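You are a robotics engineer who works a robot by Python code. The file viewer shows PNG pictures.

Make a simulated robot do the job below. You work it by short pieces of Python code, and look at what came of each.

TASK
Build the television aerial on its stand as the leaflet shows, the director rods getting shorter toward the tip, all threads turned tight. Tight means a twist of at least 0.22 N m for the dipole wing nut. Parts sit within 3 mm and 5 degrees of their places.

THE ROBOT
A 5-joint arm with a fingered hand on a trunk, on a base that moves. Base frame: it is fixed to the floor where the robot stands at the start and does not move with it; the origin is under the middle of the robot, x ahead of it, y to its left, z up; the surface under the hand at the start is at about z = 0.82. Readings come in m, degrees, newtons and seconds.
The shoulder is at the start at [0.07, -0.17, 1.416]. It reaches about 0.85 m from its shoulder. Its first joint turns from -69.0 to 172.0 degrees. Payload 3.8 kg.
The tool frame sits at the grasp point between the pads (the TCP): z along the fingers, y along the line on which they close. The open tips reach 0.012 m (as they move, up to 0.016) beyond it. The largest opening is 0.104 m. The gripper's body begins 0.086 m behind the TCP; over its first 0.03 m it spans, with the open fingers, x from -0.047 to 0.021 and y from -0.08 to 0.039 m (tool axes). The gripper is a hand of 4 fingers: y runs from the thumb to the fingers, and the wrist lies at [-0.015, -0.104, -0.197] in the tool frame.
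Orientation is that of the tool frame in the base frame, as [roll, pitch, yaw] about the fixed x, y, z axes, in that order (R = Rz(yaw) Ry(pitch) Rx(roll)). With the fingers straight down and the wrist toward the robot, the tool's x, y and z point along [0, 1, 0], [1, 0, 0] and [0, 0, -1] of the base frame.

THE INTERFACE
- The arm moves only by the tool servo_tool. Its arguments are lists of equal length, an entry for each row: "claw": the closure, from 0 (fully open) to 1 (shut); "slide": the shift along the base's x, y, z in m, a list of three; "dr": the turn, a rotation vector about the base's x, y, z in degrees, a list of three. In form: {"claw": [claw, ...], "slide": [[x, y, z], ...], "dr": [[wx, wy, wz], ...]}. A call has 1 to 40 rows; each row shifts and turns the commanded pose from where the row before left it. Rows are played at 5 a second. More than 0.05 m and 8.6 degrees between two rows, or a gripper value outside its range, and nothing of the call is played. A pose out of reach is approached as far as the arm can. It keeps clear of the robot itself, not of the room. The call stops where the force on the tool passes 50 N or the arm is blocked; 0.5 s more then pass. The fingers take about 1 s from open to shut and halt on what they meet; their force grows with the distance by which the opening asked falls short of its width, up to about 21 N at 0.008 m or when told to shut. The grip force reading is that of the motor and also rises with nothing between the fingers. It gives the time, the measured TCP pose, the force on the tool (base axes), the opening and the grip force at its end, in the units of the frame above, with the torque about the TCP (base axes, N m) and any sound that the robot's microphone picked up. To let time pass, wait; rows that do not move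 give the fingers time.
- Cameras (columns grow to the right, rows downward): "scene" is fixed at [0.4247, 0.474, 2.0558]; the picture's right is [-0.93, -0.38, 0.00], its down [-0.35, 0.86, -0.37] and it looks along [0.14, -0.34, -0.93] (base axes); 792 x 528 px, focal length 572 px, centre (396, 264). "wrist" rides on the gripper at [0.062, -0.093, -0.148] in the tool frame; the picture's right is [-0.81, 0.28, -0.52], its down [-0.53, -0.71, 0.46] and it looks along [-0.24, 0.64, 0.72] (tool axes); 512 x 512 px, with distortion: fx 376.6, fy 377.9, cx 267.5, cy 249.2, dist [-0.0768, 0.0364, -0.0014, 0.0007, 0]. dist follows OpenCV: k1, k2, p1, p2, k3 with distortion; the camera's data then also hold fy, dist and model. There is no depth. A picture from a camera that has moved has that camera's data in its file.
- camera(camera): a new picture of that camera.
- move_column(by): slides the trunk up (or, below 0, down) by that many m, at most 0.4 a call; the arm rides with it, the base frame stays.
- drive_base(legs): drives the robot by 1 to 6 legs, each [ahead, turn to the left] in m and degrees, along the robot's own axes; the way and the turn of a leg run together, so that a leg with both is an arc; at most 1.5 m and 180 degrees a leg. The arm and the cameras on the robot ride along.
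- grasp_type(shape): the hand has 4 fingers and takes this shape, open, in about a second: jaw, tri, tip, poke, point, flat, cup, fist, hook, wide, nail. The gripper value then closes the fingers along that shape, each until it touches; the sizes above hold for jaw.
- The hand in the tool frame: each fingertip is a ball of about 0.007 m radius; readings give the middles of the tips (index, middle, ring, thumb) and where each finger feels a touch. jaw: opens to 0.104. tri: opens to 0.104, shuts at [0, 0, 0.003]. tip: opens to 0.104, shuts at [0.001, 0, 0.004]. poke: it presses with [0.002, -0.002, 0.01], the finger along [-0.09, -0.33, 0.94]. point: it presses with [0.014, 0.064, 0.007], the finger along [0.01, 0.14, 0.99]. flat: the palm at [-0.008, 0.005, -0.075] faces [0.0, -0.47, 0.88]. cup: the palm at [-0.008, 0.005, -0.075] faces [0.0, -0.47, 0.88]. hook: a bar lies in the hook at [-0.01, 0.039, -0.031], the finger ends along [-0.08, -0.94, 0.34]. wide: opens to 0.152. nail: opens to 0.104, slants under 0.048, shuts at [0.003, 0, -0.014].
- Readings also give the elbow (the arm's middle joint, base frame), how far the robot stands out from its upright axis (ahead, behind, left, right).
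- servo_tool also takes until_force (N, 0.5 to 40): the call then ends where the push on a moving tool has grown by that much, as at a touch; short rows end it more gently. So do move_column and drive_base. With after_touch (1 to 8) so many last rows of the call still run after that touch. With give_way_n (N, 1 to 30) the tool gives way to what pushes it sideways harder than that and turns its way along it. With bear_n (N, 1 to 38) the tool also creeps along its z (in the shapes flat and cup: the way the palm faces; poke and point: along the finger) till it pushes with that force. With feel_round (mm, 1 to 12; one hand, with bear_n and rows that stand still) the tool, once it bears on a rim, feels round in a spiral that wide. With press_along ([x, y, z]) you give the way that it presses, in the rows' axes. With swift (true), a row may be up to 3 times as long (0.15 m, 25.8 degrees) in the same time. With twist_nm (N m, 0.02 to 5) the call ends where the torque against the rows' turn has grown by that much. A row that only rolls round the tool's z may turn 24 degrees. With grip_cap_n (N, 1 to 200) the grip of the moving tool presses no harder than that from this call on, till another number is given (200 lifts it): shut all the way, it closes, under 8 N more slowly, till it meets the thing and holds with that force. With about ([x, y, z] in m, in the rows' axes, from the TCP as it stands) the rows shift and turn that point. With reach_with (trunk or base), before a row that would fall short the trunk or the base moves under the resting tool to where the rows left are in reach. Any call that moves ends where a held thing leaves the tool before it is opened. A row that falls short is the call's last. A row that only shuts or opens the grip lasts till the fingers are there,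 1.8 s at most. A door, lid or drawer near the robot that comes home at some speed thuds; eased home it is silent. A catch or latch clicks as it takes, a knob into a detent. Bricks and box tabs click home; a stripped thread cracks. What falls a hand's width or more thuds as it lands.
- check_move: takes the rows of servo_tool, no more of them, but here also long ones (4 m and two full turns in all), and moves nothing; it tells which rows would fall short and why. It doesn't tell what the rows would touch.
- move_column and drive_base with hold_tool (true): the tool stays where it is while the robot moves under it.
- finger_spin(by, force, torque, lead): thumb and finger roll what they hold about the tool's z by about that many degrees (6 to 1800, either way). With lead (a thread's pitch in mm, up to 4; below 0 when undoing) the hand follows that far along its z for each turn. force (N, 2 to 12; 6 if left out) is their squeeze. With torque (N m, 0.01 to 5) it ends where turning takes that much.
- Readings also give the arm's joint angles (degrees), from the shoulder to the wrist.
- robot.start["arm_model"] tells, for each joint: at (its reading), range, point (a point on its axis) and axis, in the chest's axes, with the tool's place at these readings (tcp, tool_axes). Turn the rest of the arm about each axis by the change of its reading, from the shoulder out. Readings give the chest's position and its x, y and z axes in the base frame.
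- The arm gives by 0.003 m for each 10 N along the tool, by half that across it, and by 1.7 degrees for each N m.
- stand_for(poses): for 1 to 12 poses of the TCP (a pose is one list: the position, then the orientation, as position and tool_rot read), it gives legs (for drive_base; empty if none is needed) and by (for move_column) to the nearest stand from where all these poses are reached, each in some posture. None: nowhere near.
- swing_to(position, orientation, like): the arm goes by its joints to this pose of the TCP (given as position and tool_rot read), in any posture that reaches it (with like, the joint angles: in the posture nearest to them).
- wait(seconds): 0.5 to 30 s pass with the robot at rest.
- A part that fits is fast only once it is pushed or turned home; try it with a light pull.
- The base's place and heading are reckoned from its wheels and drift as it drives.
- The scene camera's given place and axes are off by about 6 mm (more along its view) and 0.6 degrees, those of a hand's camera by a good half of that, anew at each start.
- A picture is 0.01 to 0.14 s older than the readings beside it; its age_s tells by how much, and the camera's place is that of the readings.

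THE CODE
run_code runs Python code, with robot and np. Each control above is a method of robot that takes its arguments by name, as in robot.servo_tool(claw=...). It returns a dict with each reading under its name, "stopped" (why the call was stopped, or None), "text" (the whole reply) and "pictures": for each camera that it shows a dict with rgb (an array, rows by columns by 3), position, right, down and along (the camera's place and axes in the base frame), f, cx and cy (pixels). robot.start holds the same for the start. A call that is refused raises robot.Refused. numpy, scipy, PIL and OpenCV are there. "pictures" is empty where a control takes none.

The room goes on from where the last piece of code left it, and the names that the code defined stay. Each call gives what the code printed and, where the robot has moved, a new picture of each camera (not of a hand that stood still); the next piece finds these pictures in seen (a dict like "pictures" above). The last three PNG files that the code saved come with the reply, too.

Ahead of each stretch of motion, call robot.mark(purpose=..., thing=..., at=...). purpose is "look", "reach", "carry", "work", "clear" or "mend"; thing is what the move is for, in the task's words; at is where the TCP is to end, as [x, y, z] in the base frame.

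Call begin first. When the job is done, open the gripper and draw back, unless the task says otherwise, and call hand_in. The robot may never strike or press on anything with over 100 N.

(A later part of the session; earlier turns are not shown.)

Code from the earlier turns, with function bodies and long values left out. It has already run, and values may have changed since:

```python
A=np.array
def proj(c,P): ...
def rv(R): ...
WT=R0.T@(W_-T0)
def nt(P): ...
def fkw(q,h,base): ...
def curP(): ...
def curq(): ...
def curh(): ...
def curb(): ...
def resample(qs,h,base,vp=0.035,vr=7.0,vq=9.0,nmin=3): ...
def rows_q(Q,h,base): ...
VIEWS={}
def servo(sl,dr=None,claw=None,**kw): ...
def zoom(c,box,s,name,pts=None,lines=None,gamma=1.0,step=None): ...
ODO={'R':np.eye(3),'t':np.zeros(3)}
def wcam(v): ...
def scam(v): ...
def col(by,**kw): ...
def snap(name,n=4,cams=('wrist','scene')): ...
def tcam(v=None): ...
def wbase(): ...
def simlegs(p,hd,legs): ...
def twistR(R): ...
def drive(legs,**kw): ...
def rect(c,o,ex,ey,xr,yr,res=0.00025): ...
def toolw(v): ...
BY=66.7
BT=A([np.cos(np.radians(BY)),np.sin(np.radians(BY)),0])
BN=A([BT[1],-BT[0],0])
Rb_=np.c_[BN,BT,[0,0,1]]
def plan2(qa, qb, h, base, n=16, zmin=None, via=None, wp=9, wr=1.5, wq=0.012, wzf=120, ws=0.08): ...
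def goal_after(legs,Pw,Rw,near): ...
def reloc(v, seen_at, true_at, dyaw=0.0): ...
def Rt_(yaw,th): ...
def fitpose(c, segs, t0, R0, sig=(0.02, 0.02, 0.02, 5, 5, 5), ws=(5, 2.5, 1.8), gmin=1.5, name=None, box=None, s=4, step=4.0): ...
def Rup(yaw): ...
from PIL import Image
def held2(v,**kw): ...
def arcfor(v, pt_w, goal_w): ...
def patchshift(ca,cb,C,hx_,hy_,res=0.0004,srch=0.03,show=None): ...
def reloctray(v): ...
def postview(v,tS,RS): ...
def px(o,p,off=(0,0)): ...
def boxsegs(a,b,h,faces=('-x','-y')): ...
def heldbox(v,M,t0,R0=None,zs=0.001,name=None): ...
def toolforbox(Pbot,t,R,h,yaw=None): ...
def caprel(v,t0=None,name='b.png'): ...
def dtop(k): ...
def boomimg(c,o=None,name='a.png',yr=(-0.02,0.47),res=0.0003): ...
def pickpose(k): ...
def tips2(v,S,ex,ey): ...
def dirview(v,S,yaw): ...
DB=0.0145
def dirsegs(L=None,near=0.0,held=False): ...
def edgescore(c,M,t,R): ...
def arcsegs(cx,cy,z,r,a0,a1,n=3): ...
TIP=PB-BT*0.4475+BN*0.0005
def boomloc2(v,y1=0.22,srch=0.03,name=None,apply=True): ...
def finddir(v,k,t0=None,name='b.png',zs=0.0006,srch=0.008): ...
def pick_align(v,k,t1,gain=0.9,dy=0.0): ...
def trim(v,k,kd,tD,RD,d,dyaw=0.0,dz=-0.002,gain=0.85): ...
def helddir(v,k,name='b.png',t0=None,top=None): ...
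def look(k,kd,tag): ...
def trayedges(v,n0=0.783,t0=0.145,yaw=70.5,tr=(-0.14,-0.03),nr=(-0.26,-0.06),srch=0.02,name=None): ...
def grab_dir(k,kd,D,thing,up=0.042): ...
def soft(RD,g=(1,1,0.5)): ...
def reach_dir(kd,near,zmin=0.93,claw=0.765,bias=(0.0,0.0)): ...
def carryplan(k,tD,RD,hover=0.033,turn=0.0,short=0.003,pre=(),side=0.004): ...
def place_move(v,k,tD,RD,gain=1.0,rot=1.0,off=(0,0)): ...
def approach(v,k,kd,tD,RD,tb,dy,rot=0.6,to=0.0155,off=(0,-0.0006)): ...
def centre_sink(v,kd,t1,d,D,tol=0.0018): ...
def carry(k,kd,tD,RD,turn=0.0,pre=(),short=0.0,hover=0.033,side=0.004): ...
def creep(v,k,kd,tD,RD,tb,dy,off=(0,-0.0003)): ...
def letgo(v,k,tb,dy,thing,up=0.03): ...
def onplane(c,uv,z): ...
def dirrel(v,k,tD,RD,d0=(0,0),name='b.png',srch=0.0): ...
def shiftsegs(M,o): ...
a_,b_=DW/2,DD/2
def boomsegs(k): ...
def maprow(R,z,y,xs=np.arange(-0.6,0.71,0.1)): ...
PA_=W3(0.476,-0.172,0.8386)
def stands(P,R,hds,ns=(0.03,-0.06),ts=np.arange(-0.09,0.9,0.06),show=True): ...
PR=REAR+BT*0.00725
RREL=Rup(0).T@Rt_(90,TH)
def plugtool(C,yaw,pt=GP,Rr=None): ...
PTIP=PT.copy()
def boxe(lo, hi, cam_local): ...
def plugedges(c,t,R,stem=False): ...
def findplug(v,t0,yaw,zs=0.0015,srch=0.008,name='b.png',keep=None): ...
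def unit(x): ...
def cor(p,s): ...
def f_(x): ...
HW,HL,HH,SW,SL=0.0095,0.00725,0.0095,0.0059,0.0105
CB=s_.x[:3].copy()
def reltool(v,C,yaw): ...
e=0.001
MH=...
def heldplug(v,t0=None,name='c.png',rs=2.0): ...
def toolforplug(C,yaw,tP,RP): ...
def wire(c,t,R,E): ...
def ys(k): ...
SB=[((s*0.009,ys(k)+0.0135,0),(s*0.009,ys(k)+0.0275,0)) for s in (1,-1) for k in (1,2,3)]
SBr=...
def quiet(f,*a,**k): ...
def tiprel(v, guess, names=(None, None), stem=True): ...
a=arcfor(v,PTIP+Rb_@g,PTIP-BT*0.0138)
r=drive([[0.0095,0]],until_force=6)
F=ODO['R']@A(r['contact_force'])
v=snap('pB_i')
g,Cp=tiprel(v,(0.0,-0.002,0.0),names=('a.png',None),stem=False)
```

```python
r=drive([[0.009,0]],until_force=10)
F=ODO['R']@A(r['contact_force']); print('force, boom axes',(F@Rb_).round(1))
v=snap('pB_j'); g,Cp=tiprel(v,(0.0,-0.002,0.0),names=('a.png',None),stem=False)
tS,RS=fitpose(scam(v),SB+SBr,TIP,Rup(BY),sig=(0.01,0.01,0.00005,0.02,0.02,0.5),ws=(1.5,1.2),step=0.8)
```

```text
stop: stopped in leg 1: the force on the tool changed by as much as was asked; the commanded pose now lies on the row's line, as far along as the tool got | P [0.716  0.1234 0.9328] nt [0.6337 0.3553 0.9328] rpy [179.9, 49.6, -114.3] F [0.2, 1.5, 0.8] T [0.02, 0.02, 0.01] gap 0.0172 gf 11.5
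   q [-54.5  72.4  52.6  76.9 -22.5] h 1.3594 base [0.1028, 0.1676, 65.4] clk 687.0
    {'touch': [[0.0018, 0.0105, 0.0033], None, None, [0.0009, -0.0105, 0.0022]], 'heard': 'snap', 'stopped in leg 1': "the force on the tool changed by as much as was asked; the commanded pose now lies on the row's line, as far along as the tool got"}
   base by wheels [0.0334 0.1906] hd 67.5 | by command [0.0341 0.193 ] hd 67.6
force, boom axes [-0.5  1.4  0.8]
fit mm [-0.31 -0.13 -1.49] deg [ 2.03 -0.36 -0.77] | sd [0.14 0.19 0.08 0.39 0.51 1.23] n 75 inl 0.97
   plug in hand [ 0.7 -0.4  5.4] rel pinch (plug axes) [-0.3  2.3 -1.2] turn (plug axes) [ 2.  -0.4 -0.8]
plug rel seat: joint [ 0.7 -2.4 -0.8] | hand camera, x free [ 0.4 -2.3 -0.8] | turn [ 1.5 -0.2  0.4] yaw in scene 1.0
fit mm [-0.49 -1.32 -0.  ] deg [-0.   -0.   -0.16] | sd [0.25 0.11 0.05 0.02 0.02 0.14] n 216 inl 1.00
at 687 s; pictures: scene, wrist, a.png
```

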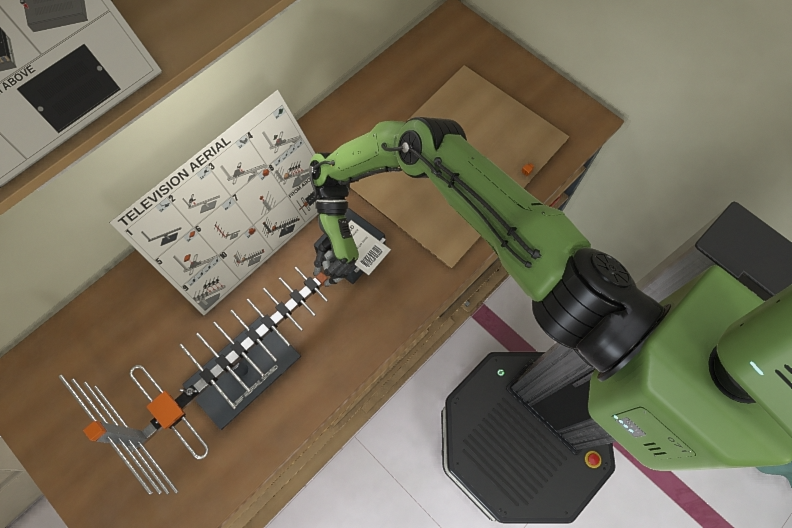

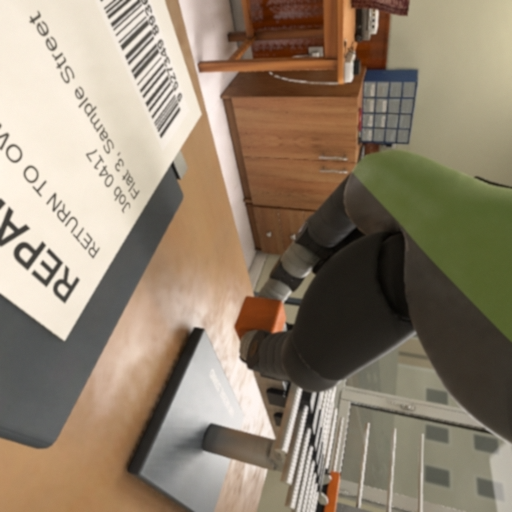

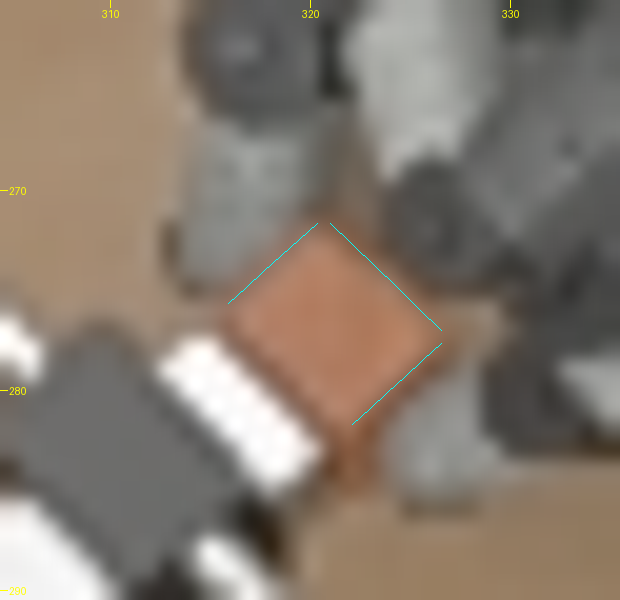

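```python
def prof(key):
    cs=scam(VIEWS[key]); im=rect(cs,tS,BT,BN,(-0.025,0.012),(-0.005,0.005),0.0005); return im.mean(0)
yy=np.arange(-0.025,0.012,0.0005)
for key in ('pB_f','pB_j'):
    p=prof(key); print(key,[(round(y*1000,1),int(a[0]),int(a[2])) for y,a in list(zip(yy,p))[::2]])
for th in (-50,-42):
    print('rear insert th',th); _=stands(PR,Rt_(BY-90,th),(66.7,),ns=(0.04,0.02,0.0,-0.03,-0.06),ts=np.arange(0.3,0.9,0.01))
    print('plugA pick th',th); _=stands(PA_,Rt_(-19.5,th),(62,68,74,80),ns=(0.035,0.0,-0.035),ts=np.arange(-0.09,0.2,0.01))
```

```text
pB_f [(np.float64(-25.0), 127, 28), (np.float64(-24.0), 113, 29), (np.float64(-23.0), 111, 41), (np.float64(-22.0), 111, 51), (np.float64(-21.0), 108, 55), (np.float64(-20.0), 105, 56), (np.float64(-19.0), 105, 57), (np.float64(-18.0), 106, 58), (np.float64(-17.0), 106, 58), (np.float64(-16.0), 107, 59), (np.float64(-15.0), 108, 60), (np.float64(-14.0), 110, 61), (np.float64(-13.0), 111, 62), (np.float64(-12.0), 112, 62), (np.float64(-11.0), 113, 63), (np.float64(-10.0), 114, 64), (np.float64(-9.0), 116, 65), (np.float64(-8.0), 117, 66), (np.float64(-7.0), 119, 68), (np.float64(-6.0), 121, 69), (np.float64(-5.0), 122, 71), (np.float64(-4.0), 122, 73), (np.float64(-3.0), 119, 73), (np.float64(-2.0), 110, 69), (np.float64(-1.0), 103, 70), (np.float64(0.0), 134, 110), (np.float64(1.0), 206, 190), (np.float64(2.0), 252, 244), (np.float64(3.0), 250, 246), (np.float64(4.0), 245, 243), (np.float64(5.0), 252, 251), (np.float64(6.0), 224, 224), (np.float64(7.0), 147, 147), (np.float64(8.0), 80, 79), (np.float64(9.0), 61, 60), (np.float64(10.0), 69, 67), (np.float64(11.0), 75, 74), (np.float64(12.0), 76, 74)]
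pB_j [(np.float64(-25.0), 48, 46), (np.float64(-24.0), 50, 47), (np.float64(-23.0), 51, 47), (np.float64(-22.0), 52, 45), (np.float64(-21.0), 54, 42), (np.float64(-20.0), 58, 38), (np.float64(-19.0), 68, 38), (np.float64(-18.0), 88, 45), (np.float64(-17.0), 112, 55), (np.float64(-16.0), 132, 62), (np.float64(-15.0), 144, 65), (np.float64(-14.0), 149, 64), (np.float64(-13.0), 150, 63), (np.float64(-12.0), 150, 62), (np.float64(-11.0), 150, 62), (np.float64(-10.0), 151, 62), (np.float64(-9.0), 151, 63), (np.float64(-8.0), 152, 64), (np.float64(-7.0), 152, 65), (np.float64(-6.0), 151, 65), (np.float64(-5.0), 150, 67), (np.float64(-4.0), 151, 71), (np.float64(-3.0), 143, 70), (np.float64(-2.0), 119, 56), (np.float64(-1.0), 100, 51), (np.float64(0.0), 131, 96), (np.float64(1.0), 207, 185), (np.float64(2.0), 253, 243), (np.float64(3.0), 251, 246), (np.float64(4.0), 245, 244), (np.float64(5.0), 251, 251), (np.float64(6.0), 224, 224), (np.float64(7.0), 147, 147), (np.float64(8.0), 79, 79), (np.float64(9.0), 60, 59), (np.float64(10.0), 68, 67), (np.float64(11.0), 75, 73), (np.float64(12.0), 75, 73)]
rear insert th -50
  hd 66.7 n 0.04 7 [(np.float64(0.71), [-5, 47, 74, -108, 59], np.float64(1.4)), (np.float64(0.77), [-11, 44, 67, -97, 64], np.float64(1.46))]
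  hd 66.7 n 0.02 9 [(np.float64(0.69), [0, 49, 72, -109, 55], np.float64(1.37)), (np.float64(0.77), [-9, 45, 62, -94, 62], np.float64(1.46))]
  hd 66.7 n 0.0 10 [(np.float64(0.68), [3, 51, 69, -109, 51], np.float64(1.34)), (np.float64(0.77), [-7, 46, 58, -91, 60], np.float64(1.45))]
  hd 66.7 n -0.03 13 [(np.float64(0.67), [8, 55, 66, -108, 46], np.float64(1.31)), (np.float64(0.79), [-5, 47, 48, -83, 59], np.float64(1.46))]
  hd 66.7 n -0.06 15 [(np.float64(0.67), [12, 58, 62, -106, 42], np.float64(1.27)), (np.float64(0.81), [-2, 49, 39, -76, 56], np.float64(1.46))]
plugA pick th -50
  hd 62 n 0.035 2 [(np.float64(-0.06), [-59, 44, 119, -109, 92], np.float64(1.31)), (np.float64(-0.05), [-61, 44, 119, -107, 93], np.float64(1.31))]
  hd 62 n 0.0 8 [(np.float64(-0.09), [-50, 43, 109, -105, 86], np.float64(1.34)), (np.float64(-0.02), [-60, 44, 107, -96, 93], np.float64(1.35))]
  hd 62 n -0.035 12 [(np.float64(-0.09), [-46, 43, 99, -98, 83], np.float64(1.37)), (np.float64(0.02), [-61, 44, 95, -84, 93], np.float64(1.37))]
  hd 68 n 0.035 4 [(np.float64(-0.09), [-56, 39, 112, -107, 92], np.float64(1.34)), (np.float64(-0.06), [-61, 39, 112, -103, 95], np.float64(1.34))]
  hd 68 n 0.0 7 [(np.float64(-0.09), [-51, 39, 100, -99, 89], np.float64(1.38)), (np.float64(-0.03), [-60, 39, 100, -92, 95], np.float64(1.37))]
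  hd 68 n -0.035 11 [(np.float64(-0.09), [-46, 39, 89, -91, 86], np.float64(1.4)), (np.float64(0.01), [-60, 39, 89, -80, 95], np.float64(1.39))]
  hd 74 n 0.035 4 [(np.float64(-0.09), [-56, 34, 104, -100, 95], np.float64(1.37)), (np.float64(-0.06), [-61, 35, 105, -97, 98], np.float64(1.37))]
  hd 74 n 0.0 7 [(np.float64(-0.09), [-51, 34, 91, -92, 92], np.float64(1.41)), (np.float64(-0.03), [-60, 35, 93, -86, 97], np.float64(1.4))]
  hd 74 n -0.035 12 [(np.float64(-0.09), [-45, 34, 79, -84, 89], np.float64(1.44)), (np.float64(0.02), [-61, 35, 81, -74, 98], np.float64(1.41))]
  hd 80 n 0.035 4 [(np.float64(-0.09), [-55, 30, 94, -93, 97], np.float64(1.41)), (np.float64(-0.06), [-60, 30, 96, -91, 100], np.float64(1.4))]
  hd 80 n 0.0 8 [(np.float64(-0.09), [-49, 30, 80, -84, 94], np.float64(1.45)), (np.float64(-0.02), [-60, 30, 85, -79, 100], np.float64(1.42))]
  hd 80 n -0.035 8 [(np.float64(-0.04), [-49, 30, 68, -72, 95], np.float64(1.46)), (np.float64(0.03), [-61, 30, 74, -68, 100], np.float64(1.42))]
rear insert th -42
  hd 66.7 n 0.04 7 [(np.float64(0.65), [2, 46, 74, -108, 60], np.float64(1.38)), (np.float64(0.71), [-5, 43, 67, -96, 66], np.float64(1.46))]
  hd 66.7 n 0.02 8 [(np.float64(0.64), [6, 48, 71, -107, 57], np.float64(1.36)), (np.float64(0.71), [-3, 44, 62, -92, 64], np.float64(1.46))]
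  hd 66.7 n 0.0 9 [(np.float64(0.63), [9, 50, 69, -108, 53], np.float64(1.33)), (np.float64(0.71), [-1, 45, 57, -89, 62], np.float64(1.45))]
  hd 66.7 n -0.03 11 [(np.float64(0.62), [15, 54, 66, -108, 47], np.float64(1.29)), (np.float64(0.72), [2, 47, 49, -83, 59], np.float64(1.45))]
  hd 66.7 n -0.06 13 [(np.float64(0.62), [20, 58, 63, -108, 41], np.float64(1.23)), (np.float64(0.74), [5, 48, 40, -76, 57], np.float64(1.45))]
plugA pick th -42
  hd 62 n 0.035 2 [(np.float64(-0.09), [-58, 44, 120, -104, 96], np.float64(1.33)), (np.float64(-0.08), [-60, 45, 119, -103, 98], np.float64(1.33))]
  hd 62 n 0.0 5 [(np.float64(-0.09), [-53, 44, 108, -96, 93], np.float64(1.36)), (np.float64(-0.05), [-60, 45, 108, -91, 97], np.float64(1.36))]
  hd 62 n -0.035 9 [(np.float64(-0.09), [-48, 43, 97, -89, 89], np.float64(1.39)), (np.float64(-0.01), [-60, 45, 96, -79, 98], np.float64(1.39))]
  hd 68 n 0.035 1 [(np.float64(-0.09), [-60, 40, 113, -98, 100], np.float64(1.35))]
  hd 68 n 0.0 5 [(np.float64(-0.09), [-54, 39, 101, -90, 96], np.float64(1.39)), (np.float64(-0.05), [-61, 40, 102, -86, 101], np.float64(1.38))]
  hd 68 n -0.035 8 [(np.float64(-0.09), [-49, 39, 89, -83, 93], np.float64(1.42)), (np.float64(-0.02), [-59, 40, 90, -75, 100], np.float64(1.41))]
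  hd 74 n 0.035 1 [(np.float64(-0.09), [-61, 36, 106, -92, 103], np.float64(1.38))]
  hd 74 n 0.0 4 [(np.float64(-0.09), [-54, 35, 93, -84, 99], np.float64(1.42)), (np.float64(-0.06), [-60, 36, 94, -82, 102], np.float64(1.41))]
  hd 74 n -0.035 8 [(np.float64(-0.09), [-48, 35, 80, -76, 96], np.float64(1.45)), (np.float64(-0.02), [-59, 36, 83, -70, 102], np.float64(1.43))]
  hd 80 n 0.035 1 [(np.float64(-0.09), [-60, 31, 98, -87, 105], np.float64(1.41))]
  hd 80 n 0.0 5 [(np.float64(-0.09), [-53, 31, 84, -78, 102], np.float64(1.45)), (np.float64(-0.05), [-61, 31, 88, -75, 105], np.float64(1.43))]
  hd 80 n -0.035 4 [(np.float64(-0.04), [-55, 31, 73, -66, 102], np.float64(1.46)), (np.float64(-0.01), [-60, 31, 76, -64, 105], np.float64(1.44))]
at 687 s; pictures: none, as the robot has not moved
```

```python
reloc(v,Cp,PTIP+Rb_@g)
robot.mark(purpose='clear',thing='tip end plug',at=(curP()+[0,0,0.1]).tolist())
servo([[0,0,0]]*3,claw=[0.72]*3)
v=snap('pB_k',n=8); p=prof('pB_k'); print([(round(float(y)*1000,1),int(a[0]),int(a[2])) for y,a in list(zip(yy,p))[8:56:2]])
zoom(scam(v),(300,255,345,300),16,'a.png')
zoom(wcam(v),(222,280,322,380),8,'b.png',gamma=0.8)
```

```text
base now [0.0339 0.1908] 67.52
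stop: None | P [0.7163 0.1229 0.9325] nt [0.6342 0.355  0.9325] rpy [179.9, 49.6, -114.3] F [-0.6, 1.0, -0.8] T [0.01, 0.0, 0.01] gap 0.0289 gf 0.1
   q [-54.5  72.4  52.6  76.9 -22.5] h 1.3594 base [0.1028, 0.1676, 65.5] clk 688.8
    {'mean force': [-0.32, 0.09, 0.2], "joints allow a turn about the tool's z of": [20.0, 0.0]}
[(-21.0, 85, 69), (-20.0, 85, 61), (-19.0, 88, 53), (-18.0, 97, 50), (-17.0, 109, 50), (-16.0, 125, 55), (-15.0, 143, 63), (-14.0, 152, 67), (-13.0, 153, 64), (-12.0, 152, 62), (-11.0, 153, 62), (-10.0, 153, 63), (-9.0, 154, 64), (-8.0, 155, 65), (-7.0, 155, 65), (-6.0, 154, 65), (-5.0, 154, 67), (-4.0, 155, 72), (-3.0, 147, 71), (-2.0, 123, 57), (-1.0, 103, 51), (0.0, 132, 96), (1.0, 207, 185), (2.0, 253, 243)]
at 689 s; pictures: scene, wrist, a.png, b.png
```

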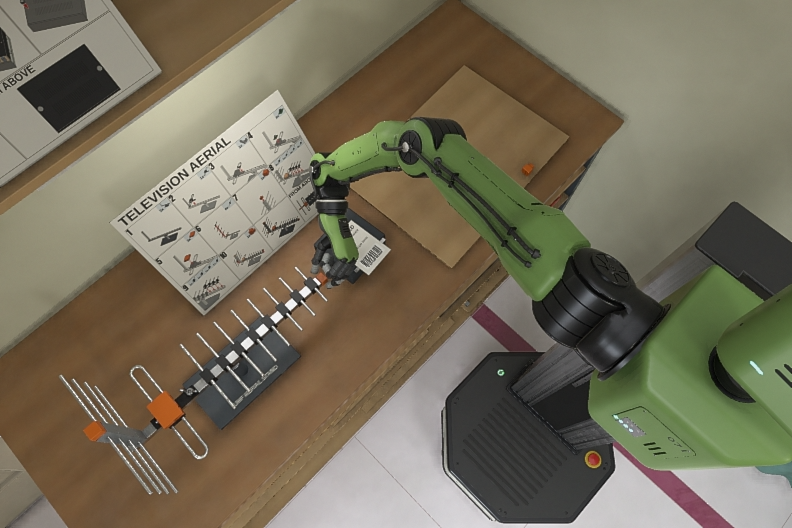

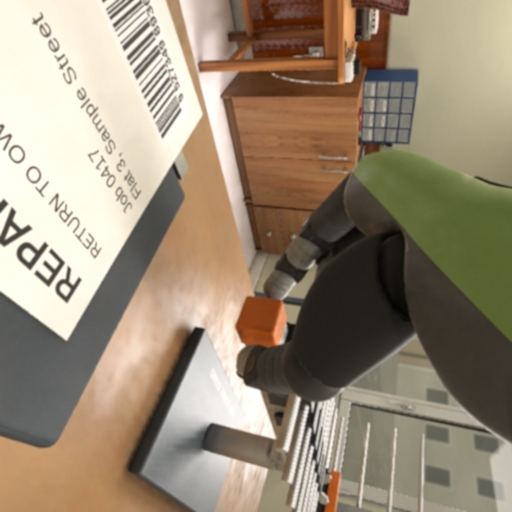

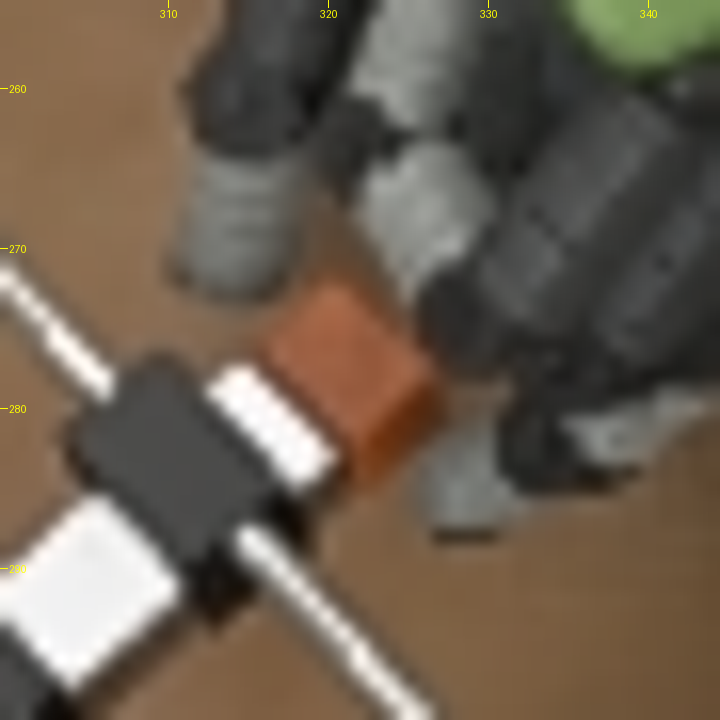

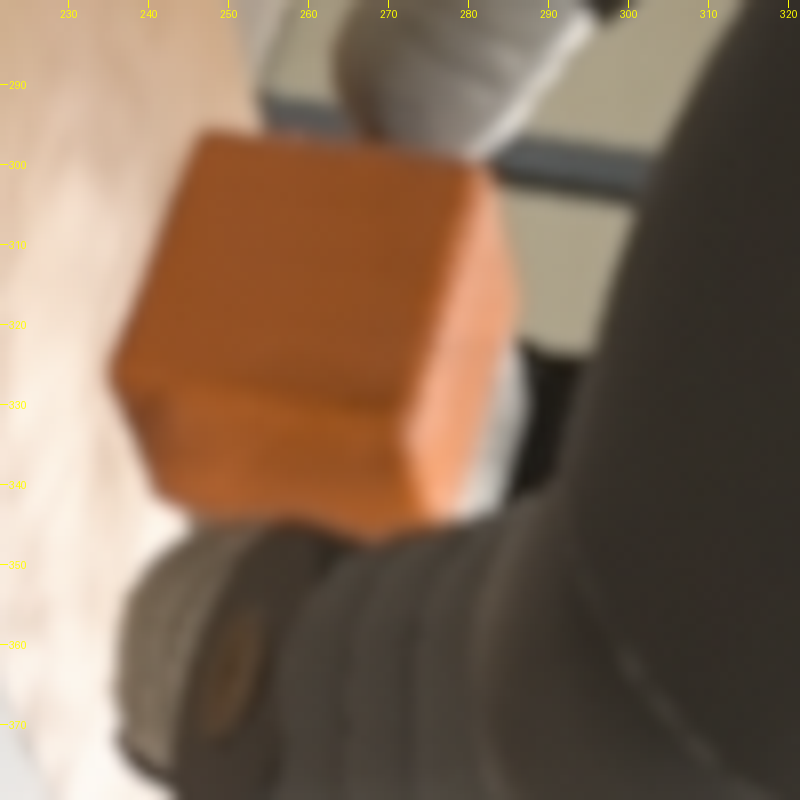

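```python
PgA,RwA=plugtool(PA_,70.5+180); p0,h0=wbase(); print(nt(p0),h0,curh())
for legs in ([[-0.26,0]],[[-0.13,-9],[-0.13,16]],[[-0.12,-14],[-0.13,20]],[[-0.10,-16],[-0.15,24]],[[-0.26,5]]):
    p1,h1=simlegs(p0,h0,legs)
    try: x=goal_after(legs,PgA,RwA,[-54,35,95,-90,95]).round(2)
    except ValueError: x=None
    print(legs,nt(p1)[:2].round(3),round(h1,1),x)
legs=[[-0.12,-14],[-0.13,20]]; p1,h1=simlegs(p0,h0,legs); x=goal_after(legs,PgA,RwA,[-54,35,95,-90,95]); hh=1.48
Q=plan2(curq(),x[:5],hh,(p1[0],p1[1],h1),n=24,zmin=0.95)
for q in Q[::2]:
    p,R,pts=fkw(q,hh,(p1[0],p1[1],h1)); print(q.round(0),'tcp',nt(p).round(3),np.round(twistR(R)),'cam',nt(p+R@A([0.062,-0.093,-0.148])).round(3),'wrist',nt(p+R@WT).round(3),'elbow',nt(pts[2]).round(3))
sl,dr=rows_q(resample(Q,curh(),curb(),vp=0.04,vr=8,vq=11),curh(),curb()); print(len(sl),robot.check_move(claw=[0]*len(sl),slide=sl,dr=dr)['text'])
```

```text
[0.0342 0.1905 0.    ] 67.52768245079184 1.3594
[[-0.26, 0]] [ 0.021 -0.069] 67.5 [ -56.4    39.51  107.46 -101.32   92.56    1.36]
[[-0.13, -9], [-0.13, 16]] [ 0.008 -0.067] 74.5 [-54.55  33.89  93.29 -91.01  94.63   1.41]
[[-0.12, -14], [-0.13, 20]] [-0.002 -0.056] 73.5 [-54.72  34.69  91.32 -88.58  94.25   1.41]
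[[-0.1, -16], [-0.15, 24]] [-0.003 -0.055] 75.5 [-54.3   33.09  87.99 -86.23  94.98   1.42]
[[-0.26, 5]] [ 0.032 -0.069] 72.5 [-58.27  35.65 104.79 -98.82  95.85   1.37]
[-54.  72.  53.  77. -22.] tcp [0.559 0.19  1.054] [164.  50.] cam [0.661 0.043 1.103] wrist [0.672 0.056 1.194] elbow [ 0.49  -0.026  1.396]
[-59.  73.  51.  84. -31.] tcp [0.552 0.157 1.065] [172.  52.] cam [0.672 0.022 1.109] wrist [0.68  0.032 1.2  ] elbow [ 0.491 -0.03   1.403]
[-62.  71.  51.  86. -37.] tcp [0.544 0.125 1.06 ] [174.  53.] cam [ 0.669 -0.006  1.101] wrist [0.676 0.002 1.193] elbow [ 0.488 -0.044  1.402]
[-63.  67.  56.  76. -36.] tcp [0.532 0.108 1.023] [169.  50.] cam [ 0.641 -0.033  1.075] wrist [ 0.647 -0.02   1.166] elbow [ 0.481 -0.065  1.394]
[-63.  68.  71.  47. -22.] tcp [0.522 0.136 0.967] [157.  38.] cam [ 0.588 -0.011  1.059] wrist [0.591 0.021 1.145] elbow [ 0.482 -0.061  1.396]
[-62.  74.  91.  -5.  11.] tcp [0.542 0.173 0.948] [127.  36.] cam [0.496 0.05  1.078] wrist [0.508 0.099 1.156] elbow [ 0.492 -0.029  1.41 ]
[-57.  58. 101. -63.  55.] tcp [0.561 0.044 0.95 ] [50. 49.] cam [0.4   0.061 1.041] wrist [0.428 0.07  1.128] elbow [ 0.459 -0.094  1.359]
[-47.  44. 100. -98.  85.] tcp [ 0.512 -0.03   0.954] [-8. 48.] cam [0.39  0.1   1.004] wrist [0.38  0.083 1.094] elbow [ 0.406 -0.122  1.29 ]
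[ -41.   39.   97. -111.   95.] tcp [ 0.488 -0.052  0.955] [-29.  50.] cam [0.399 0.108 0.988] wrist [0.37  0.096 1.075] elbow [ 0.383 -0.118  1.261]
[ -43.   37.   95. -111.   96.] tcp [ 0.483 -0.077  0.952] [-30.  52.] cam [0.399 0.086 0.978] wrist [0.37  0.079 1.065] elbow [ 0.377 -0.127  1.262]
[ -47.   37.   95. -106.   94.] tcp [ 0.486 -0.109  0.95 ] [-26.  54.] cam [0.396 0.052 0.975] wrist [0.371 0.046 1.064] elbow [ 0.379 -0.144  1.276]
[-52.  36.  94. -98.  94.] tcp [ 0.483 -0.139  0.935] [-22.  52.] cam [0.389 0.017 0.969] wrist [0.371 0.01  1.059] elbow [ 0.375 -0.162  1.287]
[-55.  35.  91. -89.  94.] tcp [ 0.477 -0.17   0.914] [-19.  50.] cam [ 0.384 -0.016  0.961] wrist [ 0.373 -0.028  1.052] elbow [ 0.367 -0.177  1.295]
35 every row is in reach
fingertips at the last pose, as now bent (base frame): [[0.494, -0.17, 0.79], [0.487, -0.128, 0.831], [0.483, -0.13, 0.848], [0.456, -0.149, 0.791]]
at 689 s; pictures: scene, wrist
```

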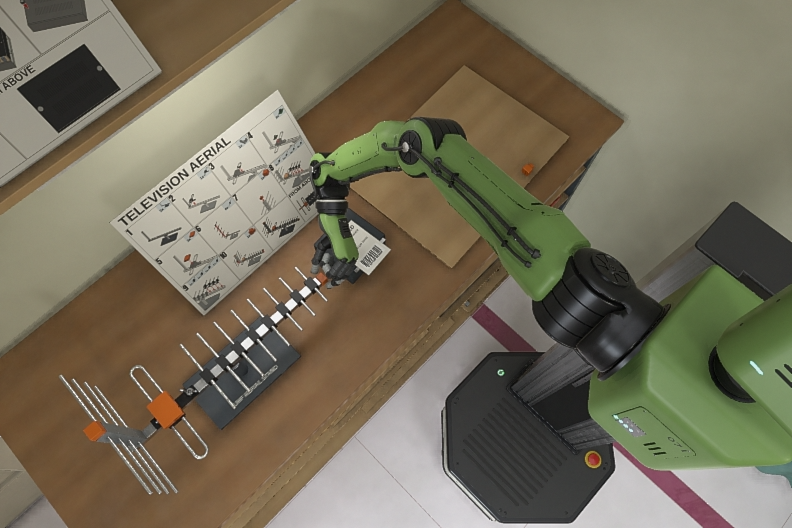

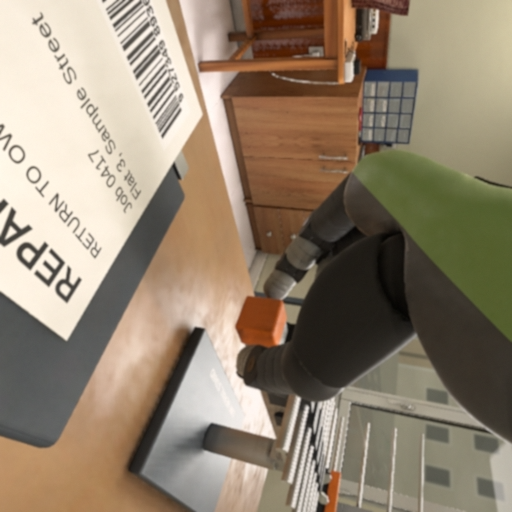

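```python
col(0.105)
v=snap('pB_l',n=8); c=wcam(v); u=proj(c,TIP[None])[0]; print(u)
zoom(c,(u[0]-40,u[1]-40,u[0]+40,u[1]+40),11,'a.png',gamma=0.8)
```

```text
stop: None | P [0.7167 0.1227 1.0377] nt [0.6346 0.3549 1.0377] rpy [179.9, 49.6, -114.4] F [0.7, -0.2, -1.0] T [-0.01, -0.02, 0.0] gap 0.0289 gf 0.0
   q [-54.5  72.4  52.7  76.8 -22.4] h 1.4633 base [0.1028, 0.1676, 65.4] clk 690.6
[113.5658 301.0424]
at 691 s; pictures: scene, wrist, a.png
```

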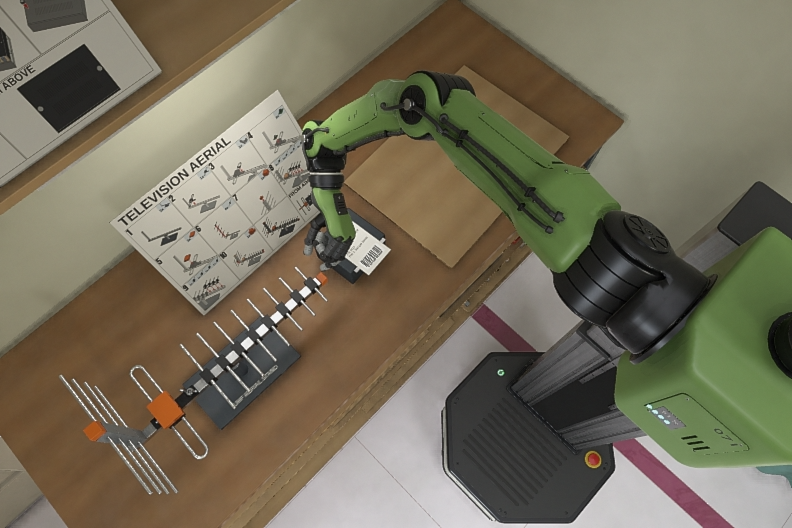

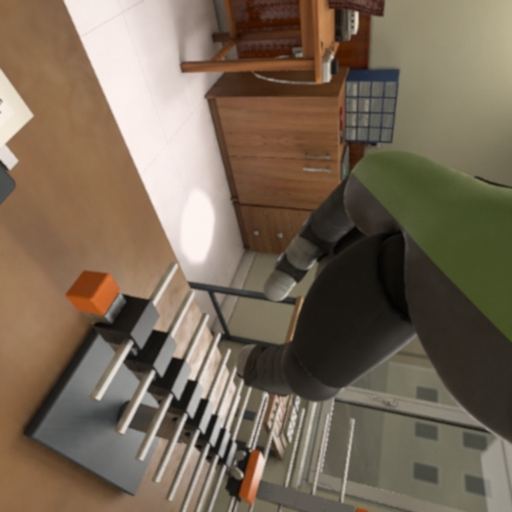

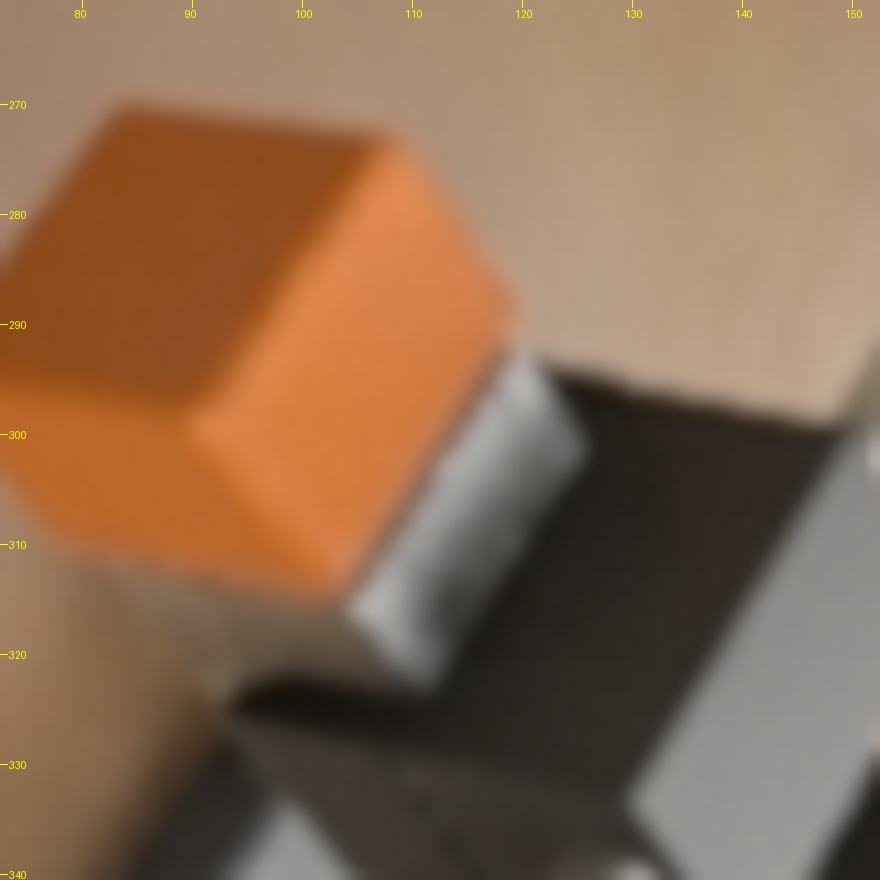

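```python
Mh=plugedges(c,PTIP,Rup(BY))
th_,Rh=fitpose(c,Mh,PTIP-BT*0.002,Rup(BY),sig=(0.01,0.01,0.0002,3,3,3),ws=(3,2,1.2),step=1.2,name='a.png',s=10)
Mb=[((-0.008,0,0),(0.008,0,0)),((0.009,0.001,0),(0.009,0.008,0)),((-0.009,0.002,0),(-0.009,0.008,0)),((-0.008,0.00885,0),(0.008,0.00885,0))]+shiftsegs([((-a_+.001,-b_,0),(a_-.001,-b_,0)),((-a_,-b_,-0.001),(-a_,-b_,-0.012))],A([0,0.0175,DB]))
tb_,Rb2=fitpose(c,Mb,TIP,Rup(BY),sig=(0.01,0.01,0.0002,0.2,0.2,0.3),ws=(2,1.2),step=1.2,name='b.png',s=10)
print('plug rel seat',((th_-(tb_+PTIP-TIP))@Rb_*1000).round(1),np.degrees(rv(Rh@Rb2.T))@Rb_)
```

```text
fit mm [1.84 0.16 0.  ] deg [ 3.28  0.05 -0.22] | sd [0.12 0.19 0.18 0.35 0.27 0.33] n 126 inl 1.00
fit mm [0.82 0.31 0.1 ] deg [-0.07 -0.03  0.13] | sd [0.16 0.24 0.19 0.19 0.19 0.27] n 66 inl 1.00
plug rel seat [ 1.  -2.1 -0.1] [ 3.3494  0.0811 -0.3414]
at 691 s; pictures: a.png, b.png
```

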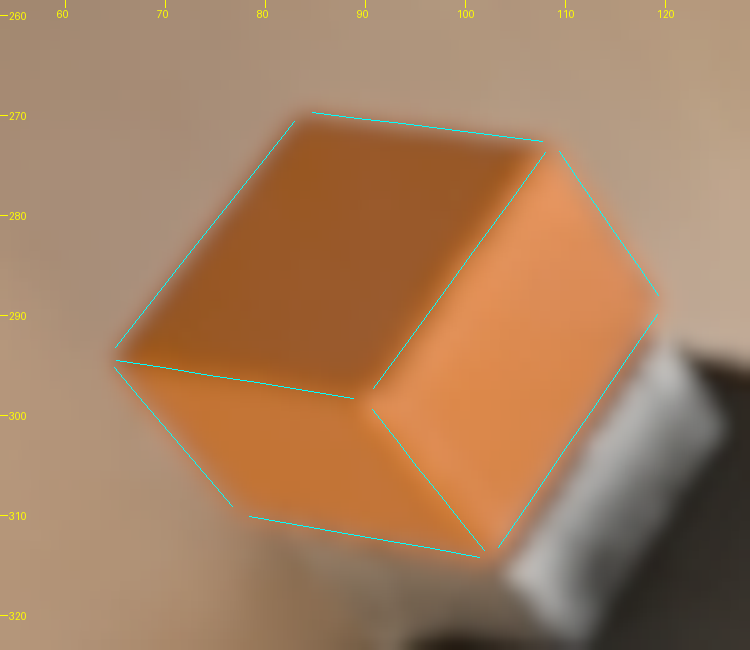

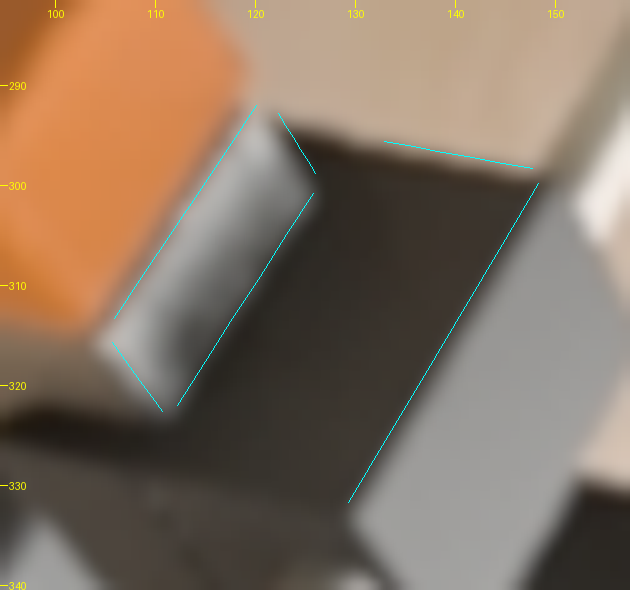

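```python
for key,t0_,yw,keep in (('pB_c',A([CB[0],CB[1],CB[2]]),71.0,None),('pB_k',PTIP-BT*0.002,BY,None),('pB_l',PTIP-BT*0.002,BY,None)):
    cc=wcam(VIEWS[key]); Mh=plugedges(cc,t0_,Rup(yw))
    if key=='pB_k': t0_=t0_+A([0,0,0.003]); Mh=[m for m in Mh if not (m[0][0]>0.009 and m[0][1]>0.007)]
    if key=='pB_c': Mh=[m for m in Mh if not (m[0][0]>0.009 and m[0][1]>0.007)]+[((HW,HL,-HH+e),(HW,HL,-0.004))]
    th_,Rh=quiet(fitpose,cc,Mh,t0_,Rup(yw),sig=(0.01,0.01,0.003,5,5,5),ws=(4,3,2,1.2),step=1.2,name='a.png' if key=='pB_k' else None,s=10)
    print(key,((th_-t0_)@Rup(yw)*1000).round(1),(np.degrees(rv(Rh@Rup(yw).T))@Rup(yw)).round(1))
ims=[]
for key in ('pB_d','pB_e','pB_f','pB_g','pB_h','pB_i','pB_j','pB_k'):
    zoom(wcam(VIEWS[key]),(228,288,298,358),3.4,'t.png',gamma=0.8); ims.append(Image.open('t.png').copy())
W=Image.new('RGB',(238*4,238*2))
for i,im in enumerate(ims): W.paste(im,((i%4)*238,(i//4)*238))
W.save('b.png')
```

```text
pB_c [ 1.  -1.8  0.9] [0.3 0.4 1.3]
pB_k [ 5.9 -8.1  0.8] [ -6.4 -12.6  -3.2]
pB_l [ 2.2 -0.3  0.5] [ 3.7  0.6 -0.1]
at 691 s; pictures: a.png, t.png, b.png
```

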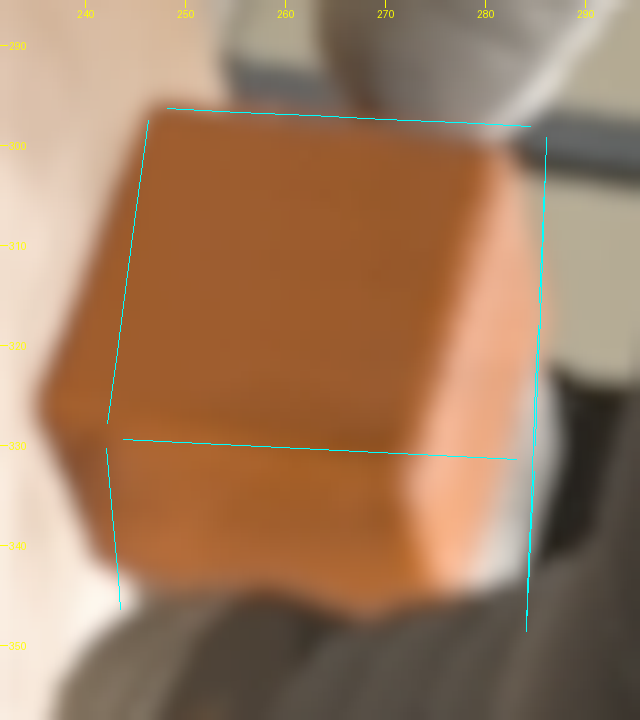

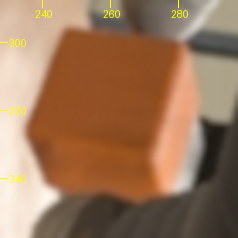

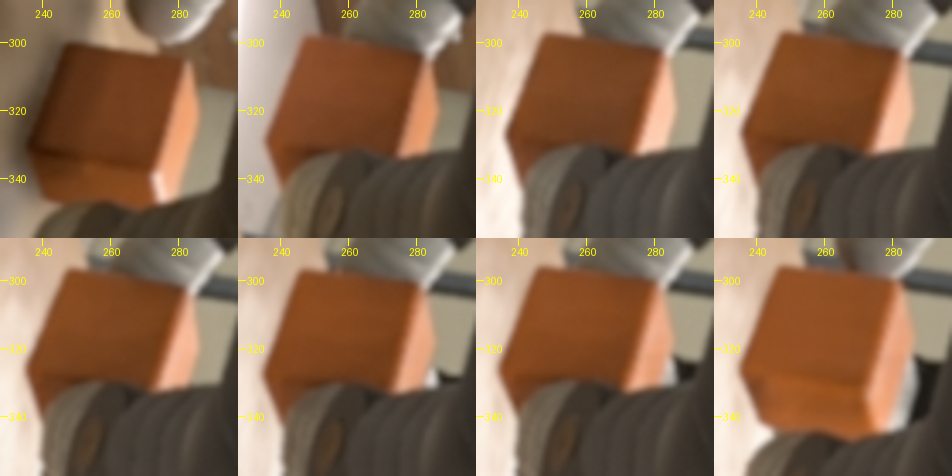

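```python
for key in ('pB_d','pB_e','pB_f','pB_g','pB_h','pB_i','pB_j','pB_k'):
    vv=VIEWS[key]; cc=tcam(vv); Mh=MH+([((HW,-HL,-HH+e),(HW,-HL,HH-0.003)),((HW,-HL+e,HH),(HW,0.002,HH))] if key in ('pB_k','pB_d') else [])
    t_,R_=quiet(fitpose,cc,Mh,A([0.0005,-0.0007 if key!='pB_d' else -0.002,0.0052]),RREL.T,sig=(0.01,0.0004,0.01,5,5,5),ws=(3,2,1.2),step=1.0,name='a.png' if key=='pB_k' else None,s=10)
    o,Rt=toolw(vv); yw=71 if key in ('pB_d','pB_e') else BY
    print(key,(t_@RREL.T*1000).round(1),'in hand',np.degrees(rv(RREL@R_)).round(1),'world',(np.degrees(rv(Rt@R_@Rup(yw).T))@Rup(yw)).round(1))
```

```text
pB_d [ 2.8  3.9 -3. ] in hand [1.  0.5 2.1] world [0.9 0.5 2.5]
pB_e [ 1.8  3.7 -3. ] in hand [ 1.  -0.3 -0.5] world [ 1.1 -0.3 -0.2]
pB_f [ 1.3  3.6 -3.1] in hand [ 0.6 -1.5 -2.7] world [ 0.4 -1.6 -2.5]
pB_g [ 1.2  3.5 -3.3] in hand [ 0.4 -0.2 -2.9] world [-0.  -0.1 -1.6]
pB_h [ 1.1  3.5 -3.4] in hand [ 0.6  0.1 -2.8] world [ 0.3  0.1 -1.5]
pB_i [ 1.   3.5 -3.7] in hand [ 1.7 -1.9 -0.7] world [ 1.5 -2.   0.5]
pB_j [ 0.6  3.4 -4. ] in hand [ 2.9 -0.9 -1.1] world [ 2.5 -0.8 -0.1]
pB_k [ 0.3  3.6 -3.7] in hand [ 2.7  0.3 -1.1] world [ 2.2  0.4 -0.1]
at 691 s; pictures: a.png
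```

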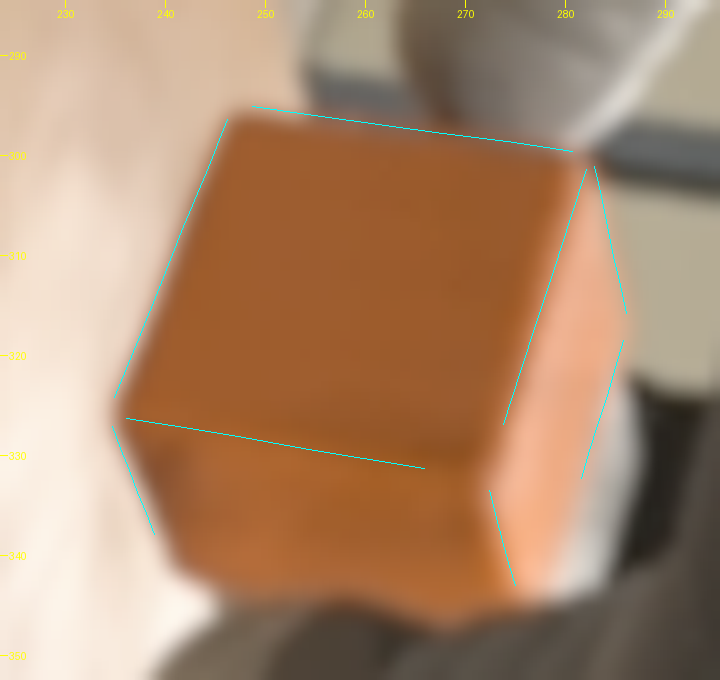

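```python
robot.mark(purpose='work',thing='tip end plug',at=[0.717,0.125,0.9325])
col(-(curh()-1.3594),until_force=3)
v=snap('pB_m'); cc=tcam(v); Mh=MH+[((HW,-HL,-HH+e),(HW,-HL,HH-0.003)),((HW,-HL+e,HH),(HW,0.002,HH))]
t_,R_=quiet(fitpose,cc,Mh,A([0.0005,-0.0007,0.0052]),RREL.T,sig=(0.01,0.0004,0.01,5,5,5),ws=(4,3,2,1.2),step=1.0); w=t_@RREL.T*1000; print(w.round(1),np.degrees(rv(RREL@R_)).round(1))
if abs(w[2]+3.7)<1.5 and abs(w[1]-3.6)<2.5:
    servo([[0,0,0]]*3,claw=[0.85,1,1],grip_cap_n=11)
    r=drive([[0.005,0]],until_force=10); F=ODO['R']@A(r['contact_force']); print('force, boom axes',(F@Rb_).round(1))
    v=snap('pB_n',n=8); p=prof('pB_n'); print([(round(float(y)*1000,1),int(a[0]),int(a[2])) for y,a in list(zip(yy,p))[8:56:2]])
    g,Cp=tiprel(v,(0.0,-0.002,0.0),names=('a.png',None),stem=False)
```

```text
stop: None | P [0.7159 0.1224 0.9365] nt [0.634  0.3544 0.9365] rpy [-179.8, 49.6, -114.4] F [0.0, -0.3, -0.6] T [0.01, 0.0, -0.02] gap 0.0289 gf 0.2
   q [-54.5  72.3  52.9  76.3 -22.6] h 1.3622 base [0.1028, 0.1676, 65.4] clk 697.5
[ 0.5  3.4 -5.7] [ 2.9  0.5 -1.8]
at 698 s; pictures: scene, wrist
```

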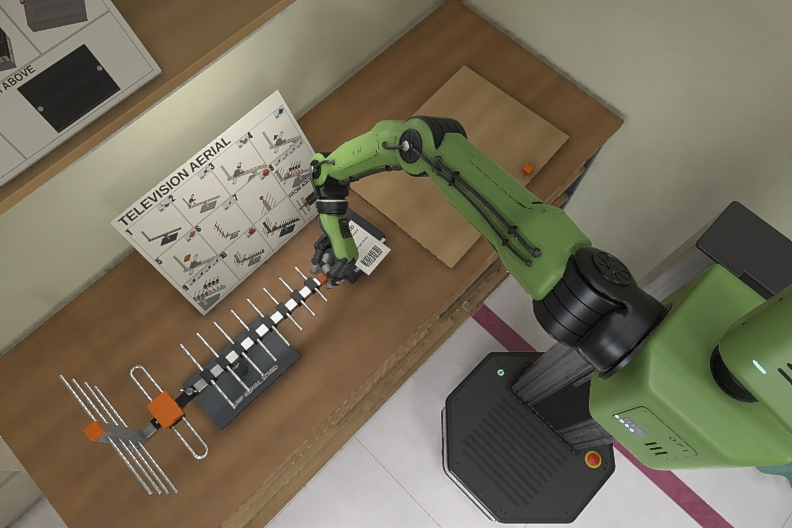

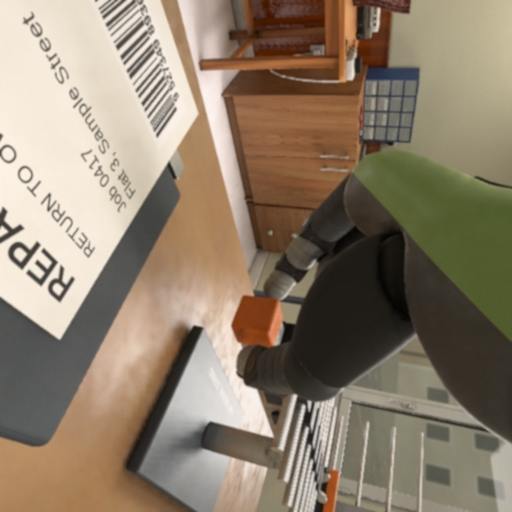

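```python
col(-0.002)
servo([[0,0,0]]*3,claw=[0.85,1,1],grip_cap_n=11)
r=drive([[0.005,0]],until_force=10); F=ODO['R']@A(r['contact_force']); print('force, boom axes',(F@Rb_).round(1))
v=snap('pB_n',n=8); p=prof('pB_n'); print([(round(float(y)*1000,1),int(a[0]),int(a[2])) for y,a in list(zip(yy,p))[8:56:2]])
g,Cp=tiprel(v,(0.0,-0.002,0.0),names=('a.png',None),stem=False)
tS2,_=fitpose(scam(v),SB+SBr,TIP,Rup(BY),sig=(0.01,0.01,0.00005,0.02,0.02,0.5),ws=(1.5,1.2),step=0.8)
```

```text
stop: None | P [0.7168 0.1229 0.9329] nt [0.6347 0.3551 0.9329] rpy [180.0, 49.6, -114.5] F [-0.1, -0.2, -0.3] T [0.03, -0.05, 0.04] gap 0.0289 gf 0.1
   q [-54.5  72.4  52.8  76.5 -22.5] h 1.3606 base [0.1028, 0.1676, 65.4] clk 698.0
stop: None | P [0.7178 0.1234 0.9327] nt [0.6354 0.3559 0.9327] rpy [-179.9, 49.5, -114.4] F [-0.7, 1.7, -0.2] T [-0.01, 0.02, 0.03] gap 0.0205 gf 11.4
   q [-54.4  72.3  52.8  76.4 -22.5] h 1.3607 base [0.1028, 0.1677, 65.5] clk 699.5
    {'mean force': [-0.11, 0.67, 0.05], 'touch': [[0.0002, 0.0099, 0.0036], None, None, [0.001, -0.0104, 0.0022]], "joints allow a turn about the tool's z of": [20.0, 0.0]}
stop: None | P [0.7176 0.1246 0.9343] nt [0.6348 0.357  0.9343] rpy [180.0, 49.4, -114.5] F [-2.2, -4.6, 1.7] T [-0.03, 0.03, 0.04] gap 0.0206 gf 11.1
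   q [-54.6  72.2  52.6  76.7 -22.6] h 1.3601 base [0.1033, 0.1694, 65.0] clk 700.2
    {'touch': [[0.0003, 0.0105, 0.0031], None, None, [0.001, -0.0102, 0.002]]}
   base by wheels [0.0336 0.197 ] hd 67.5 | by command [0.0354 0.1955] hd 67.5
force, boom axes [-0.  -5.1  1.7]
[(-21.0, 51, 44), (-20.0, 54, 41), (-19.0, 58, 36), (-18.0, 67, 34), (-17.0, 88, 42), (-16.0, 116, 56), (-15.0, 140, 68), (-14.0, 149, 69), (-13.0, 150, 65), (-12.0, 149, 62), (-11.0, 150, 63), (-10.0, 152, 64), (-9.0, 152, 64), (-8.0, 151, 64), (-7.0, 151, 64), (-6.0, 151, 65), (-5.0, 151, 67), (-4.0, 152, 72), (-3.0, 144, 71), (-2.0, 120, 56), (-1.0, 101, 51), (0.0, 132, 96), (1.0, 207, 185), (2.0, 253, 243)]
fit mm [-1.14 -0.2  -1.62] deg [1.58 1.12 0.27] | sd [0.15 0.19 0.08 0.41 0.56 1.27] n 75 inl 0.97
   plug in hand [0.9 0.8 5.4] rel pinch (plug axes) [-1.1  2.9 -1.9] turn (plug axes) [1.6 1.1 0.3]
plug rel seat: joint [ 0.8 -2.  -1. ] | hand camera, x free [ 0.1 -1.9 -1. ] | turn [0.9 1.3 1.4] yaw in scene 0.4
fit mm [-0.48 -1.33 -0.  ] deg [-0.   -0.   -0.15] | sd [0.25 0.11 0.05 0.02 0.02 0.14] n 216 inl 1.00
at 700 s; pictures: scene, wrist, a.png
```

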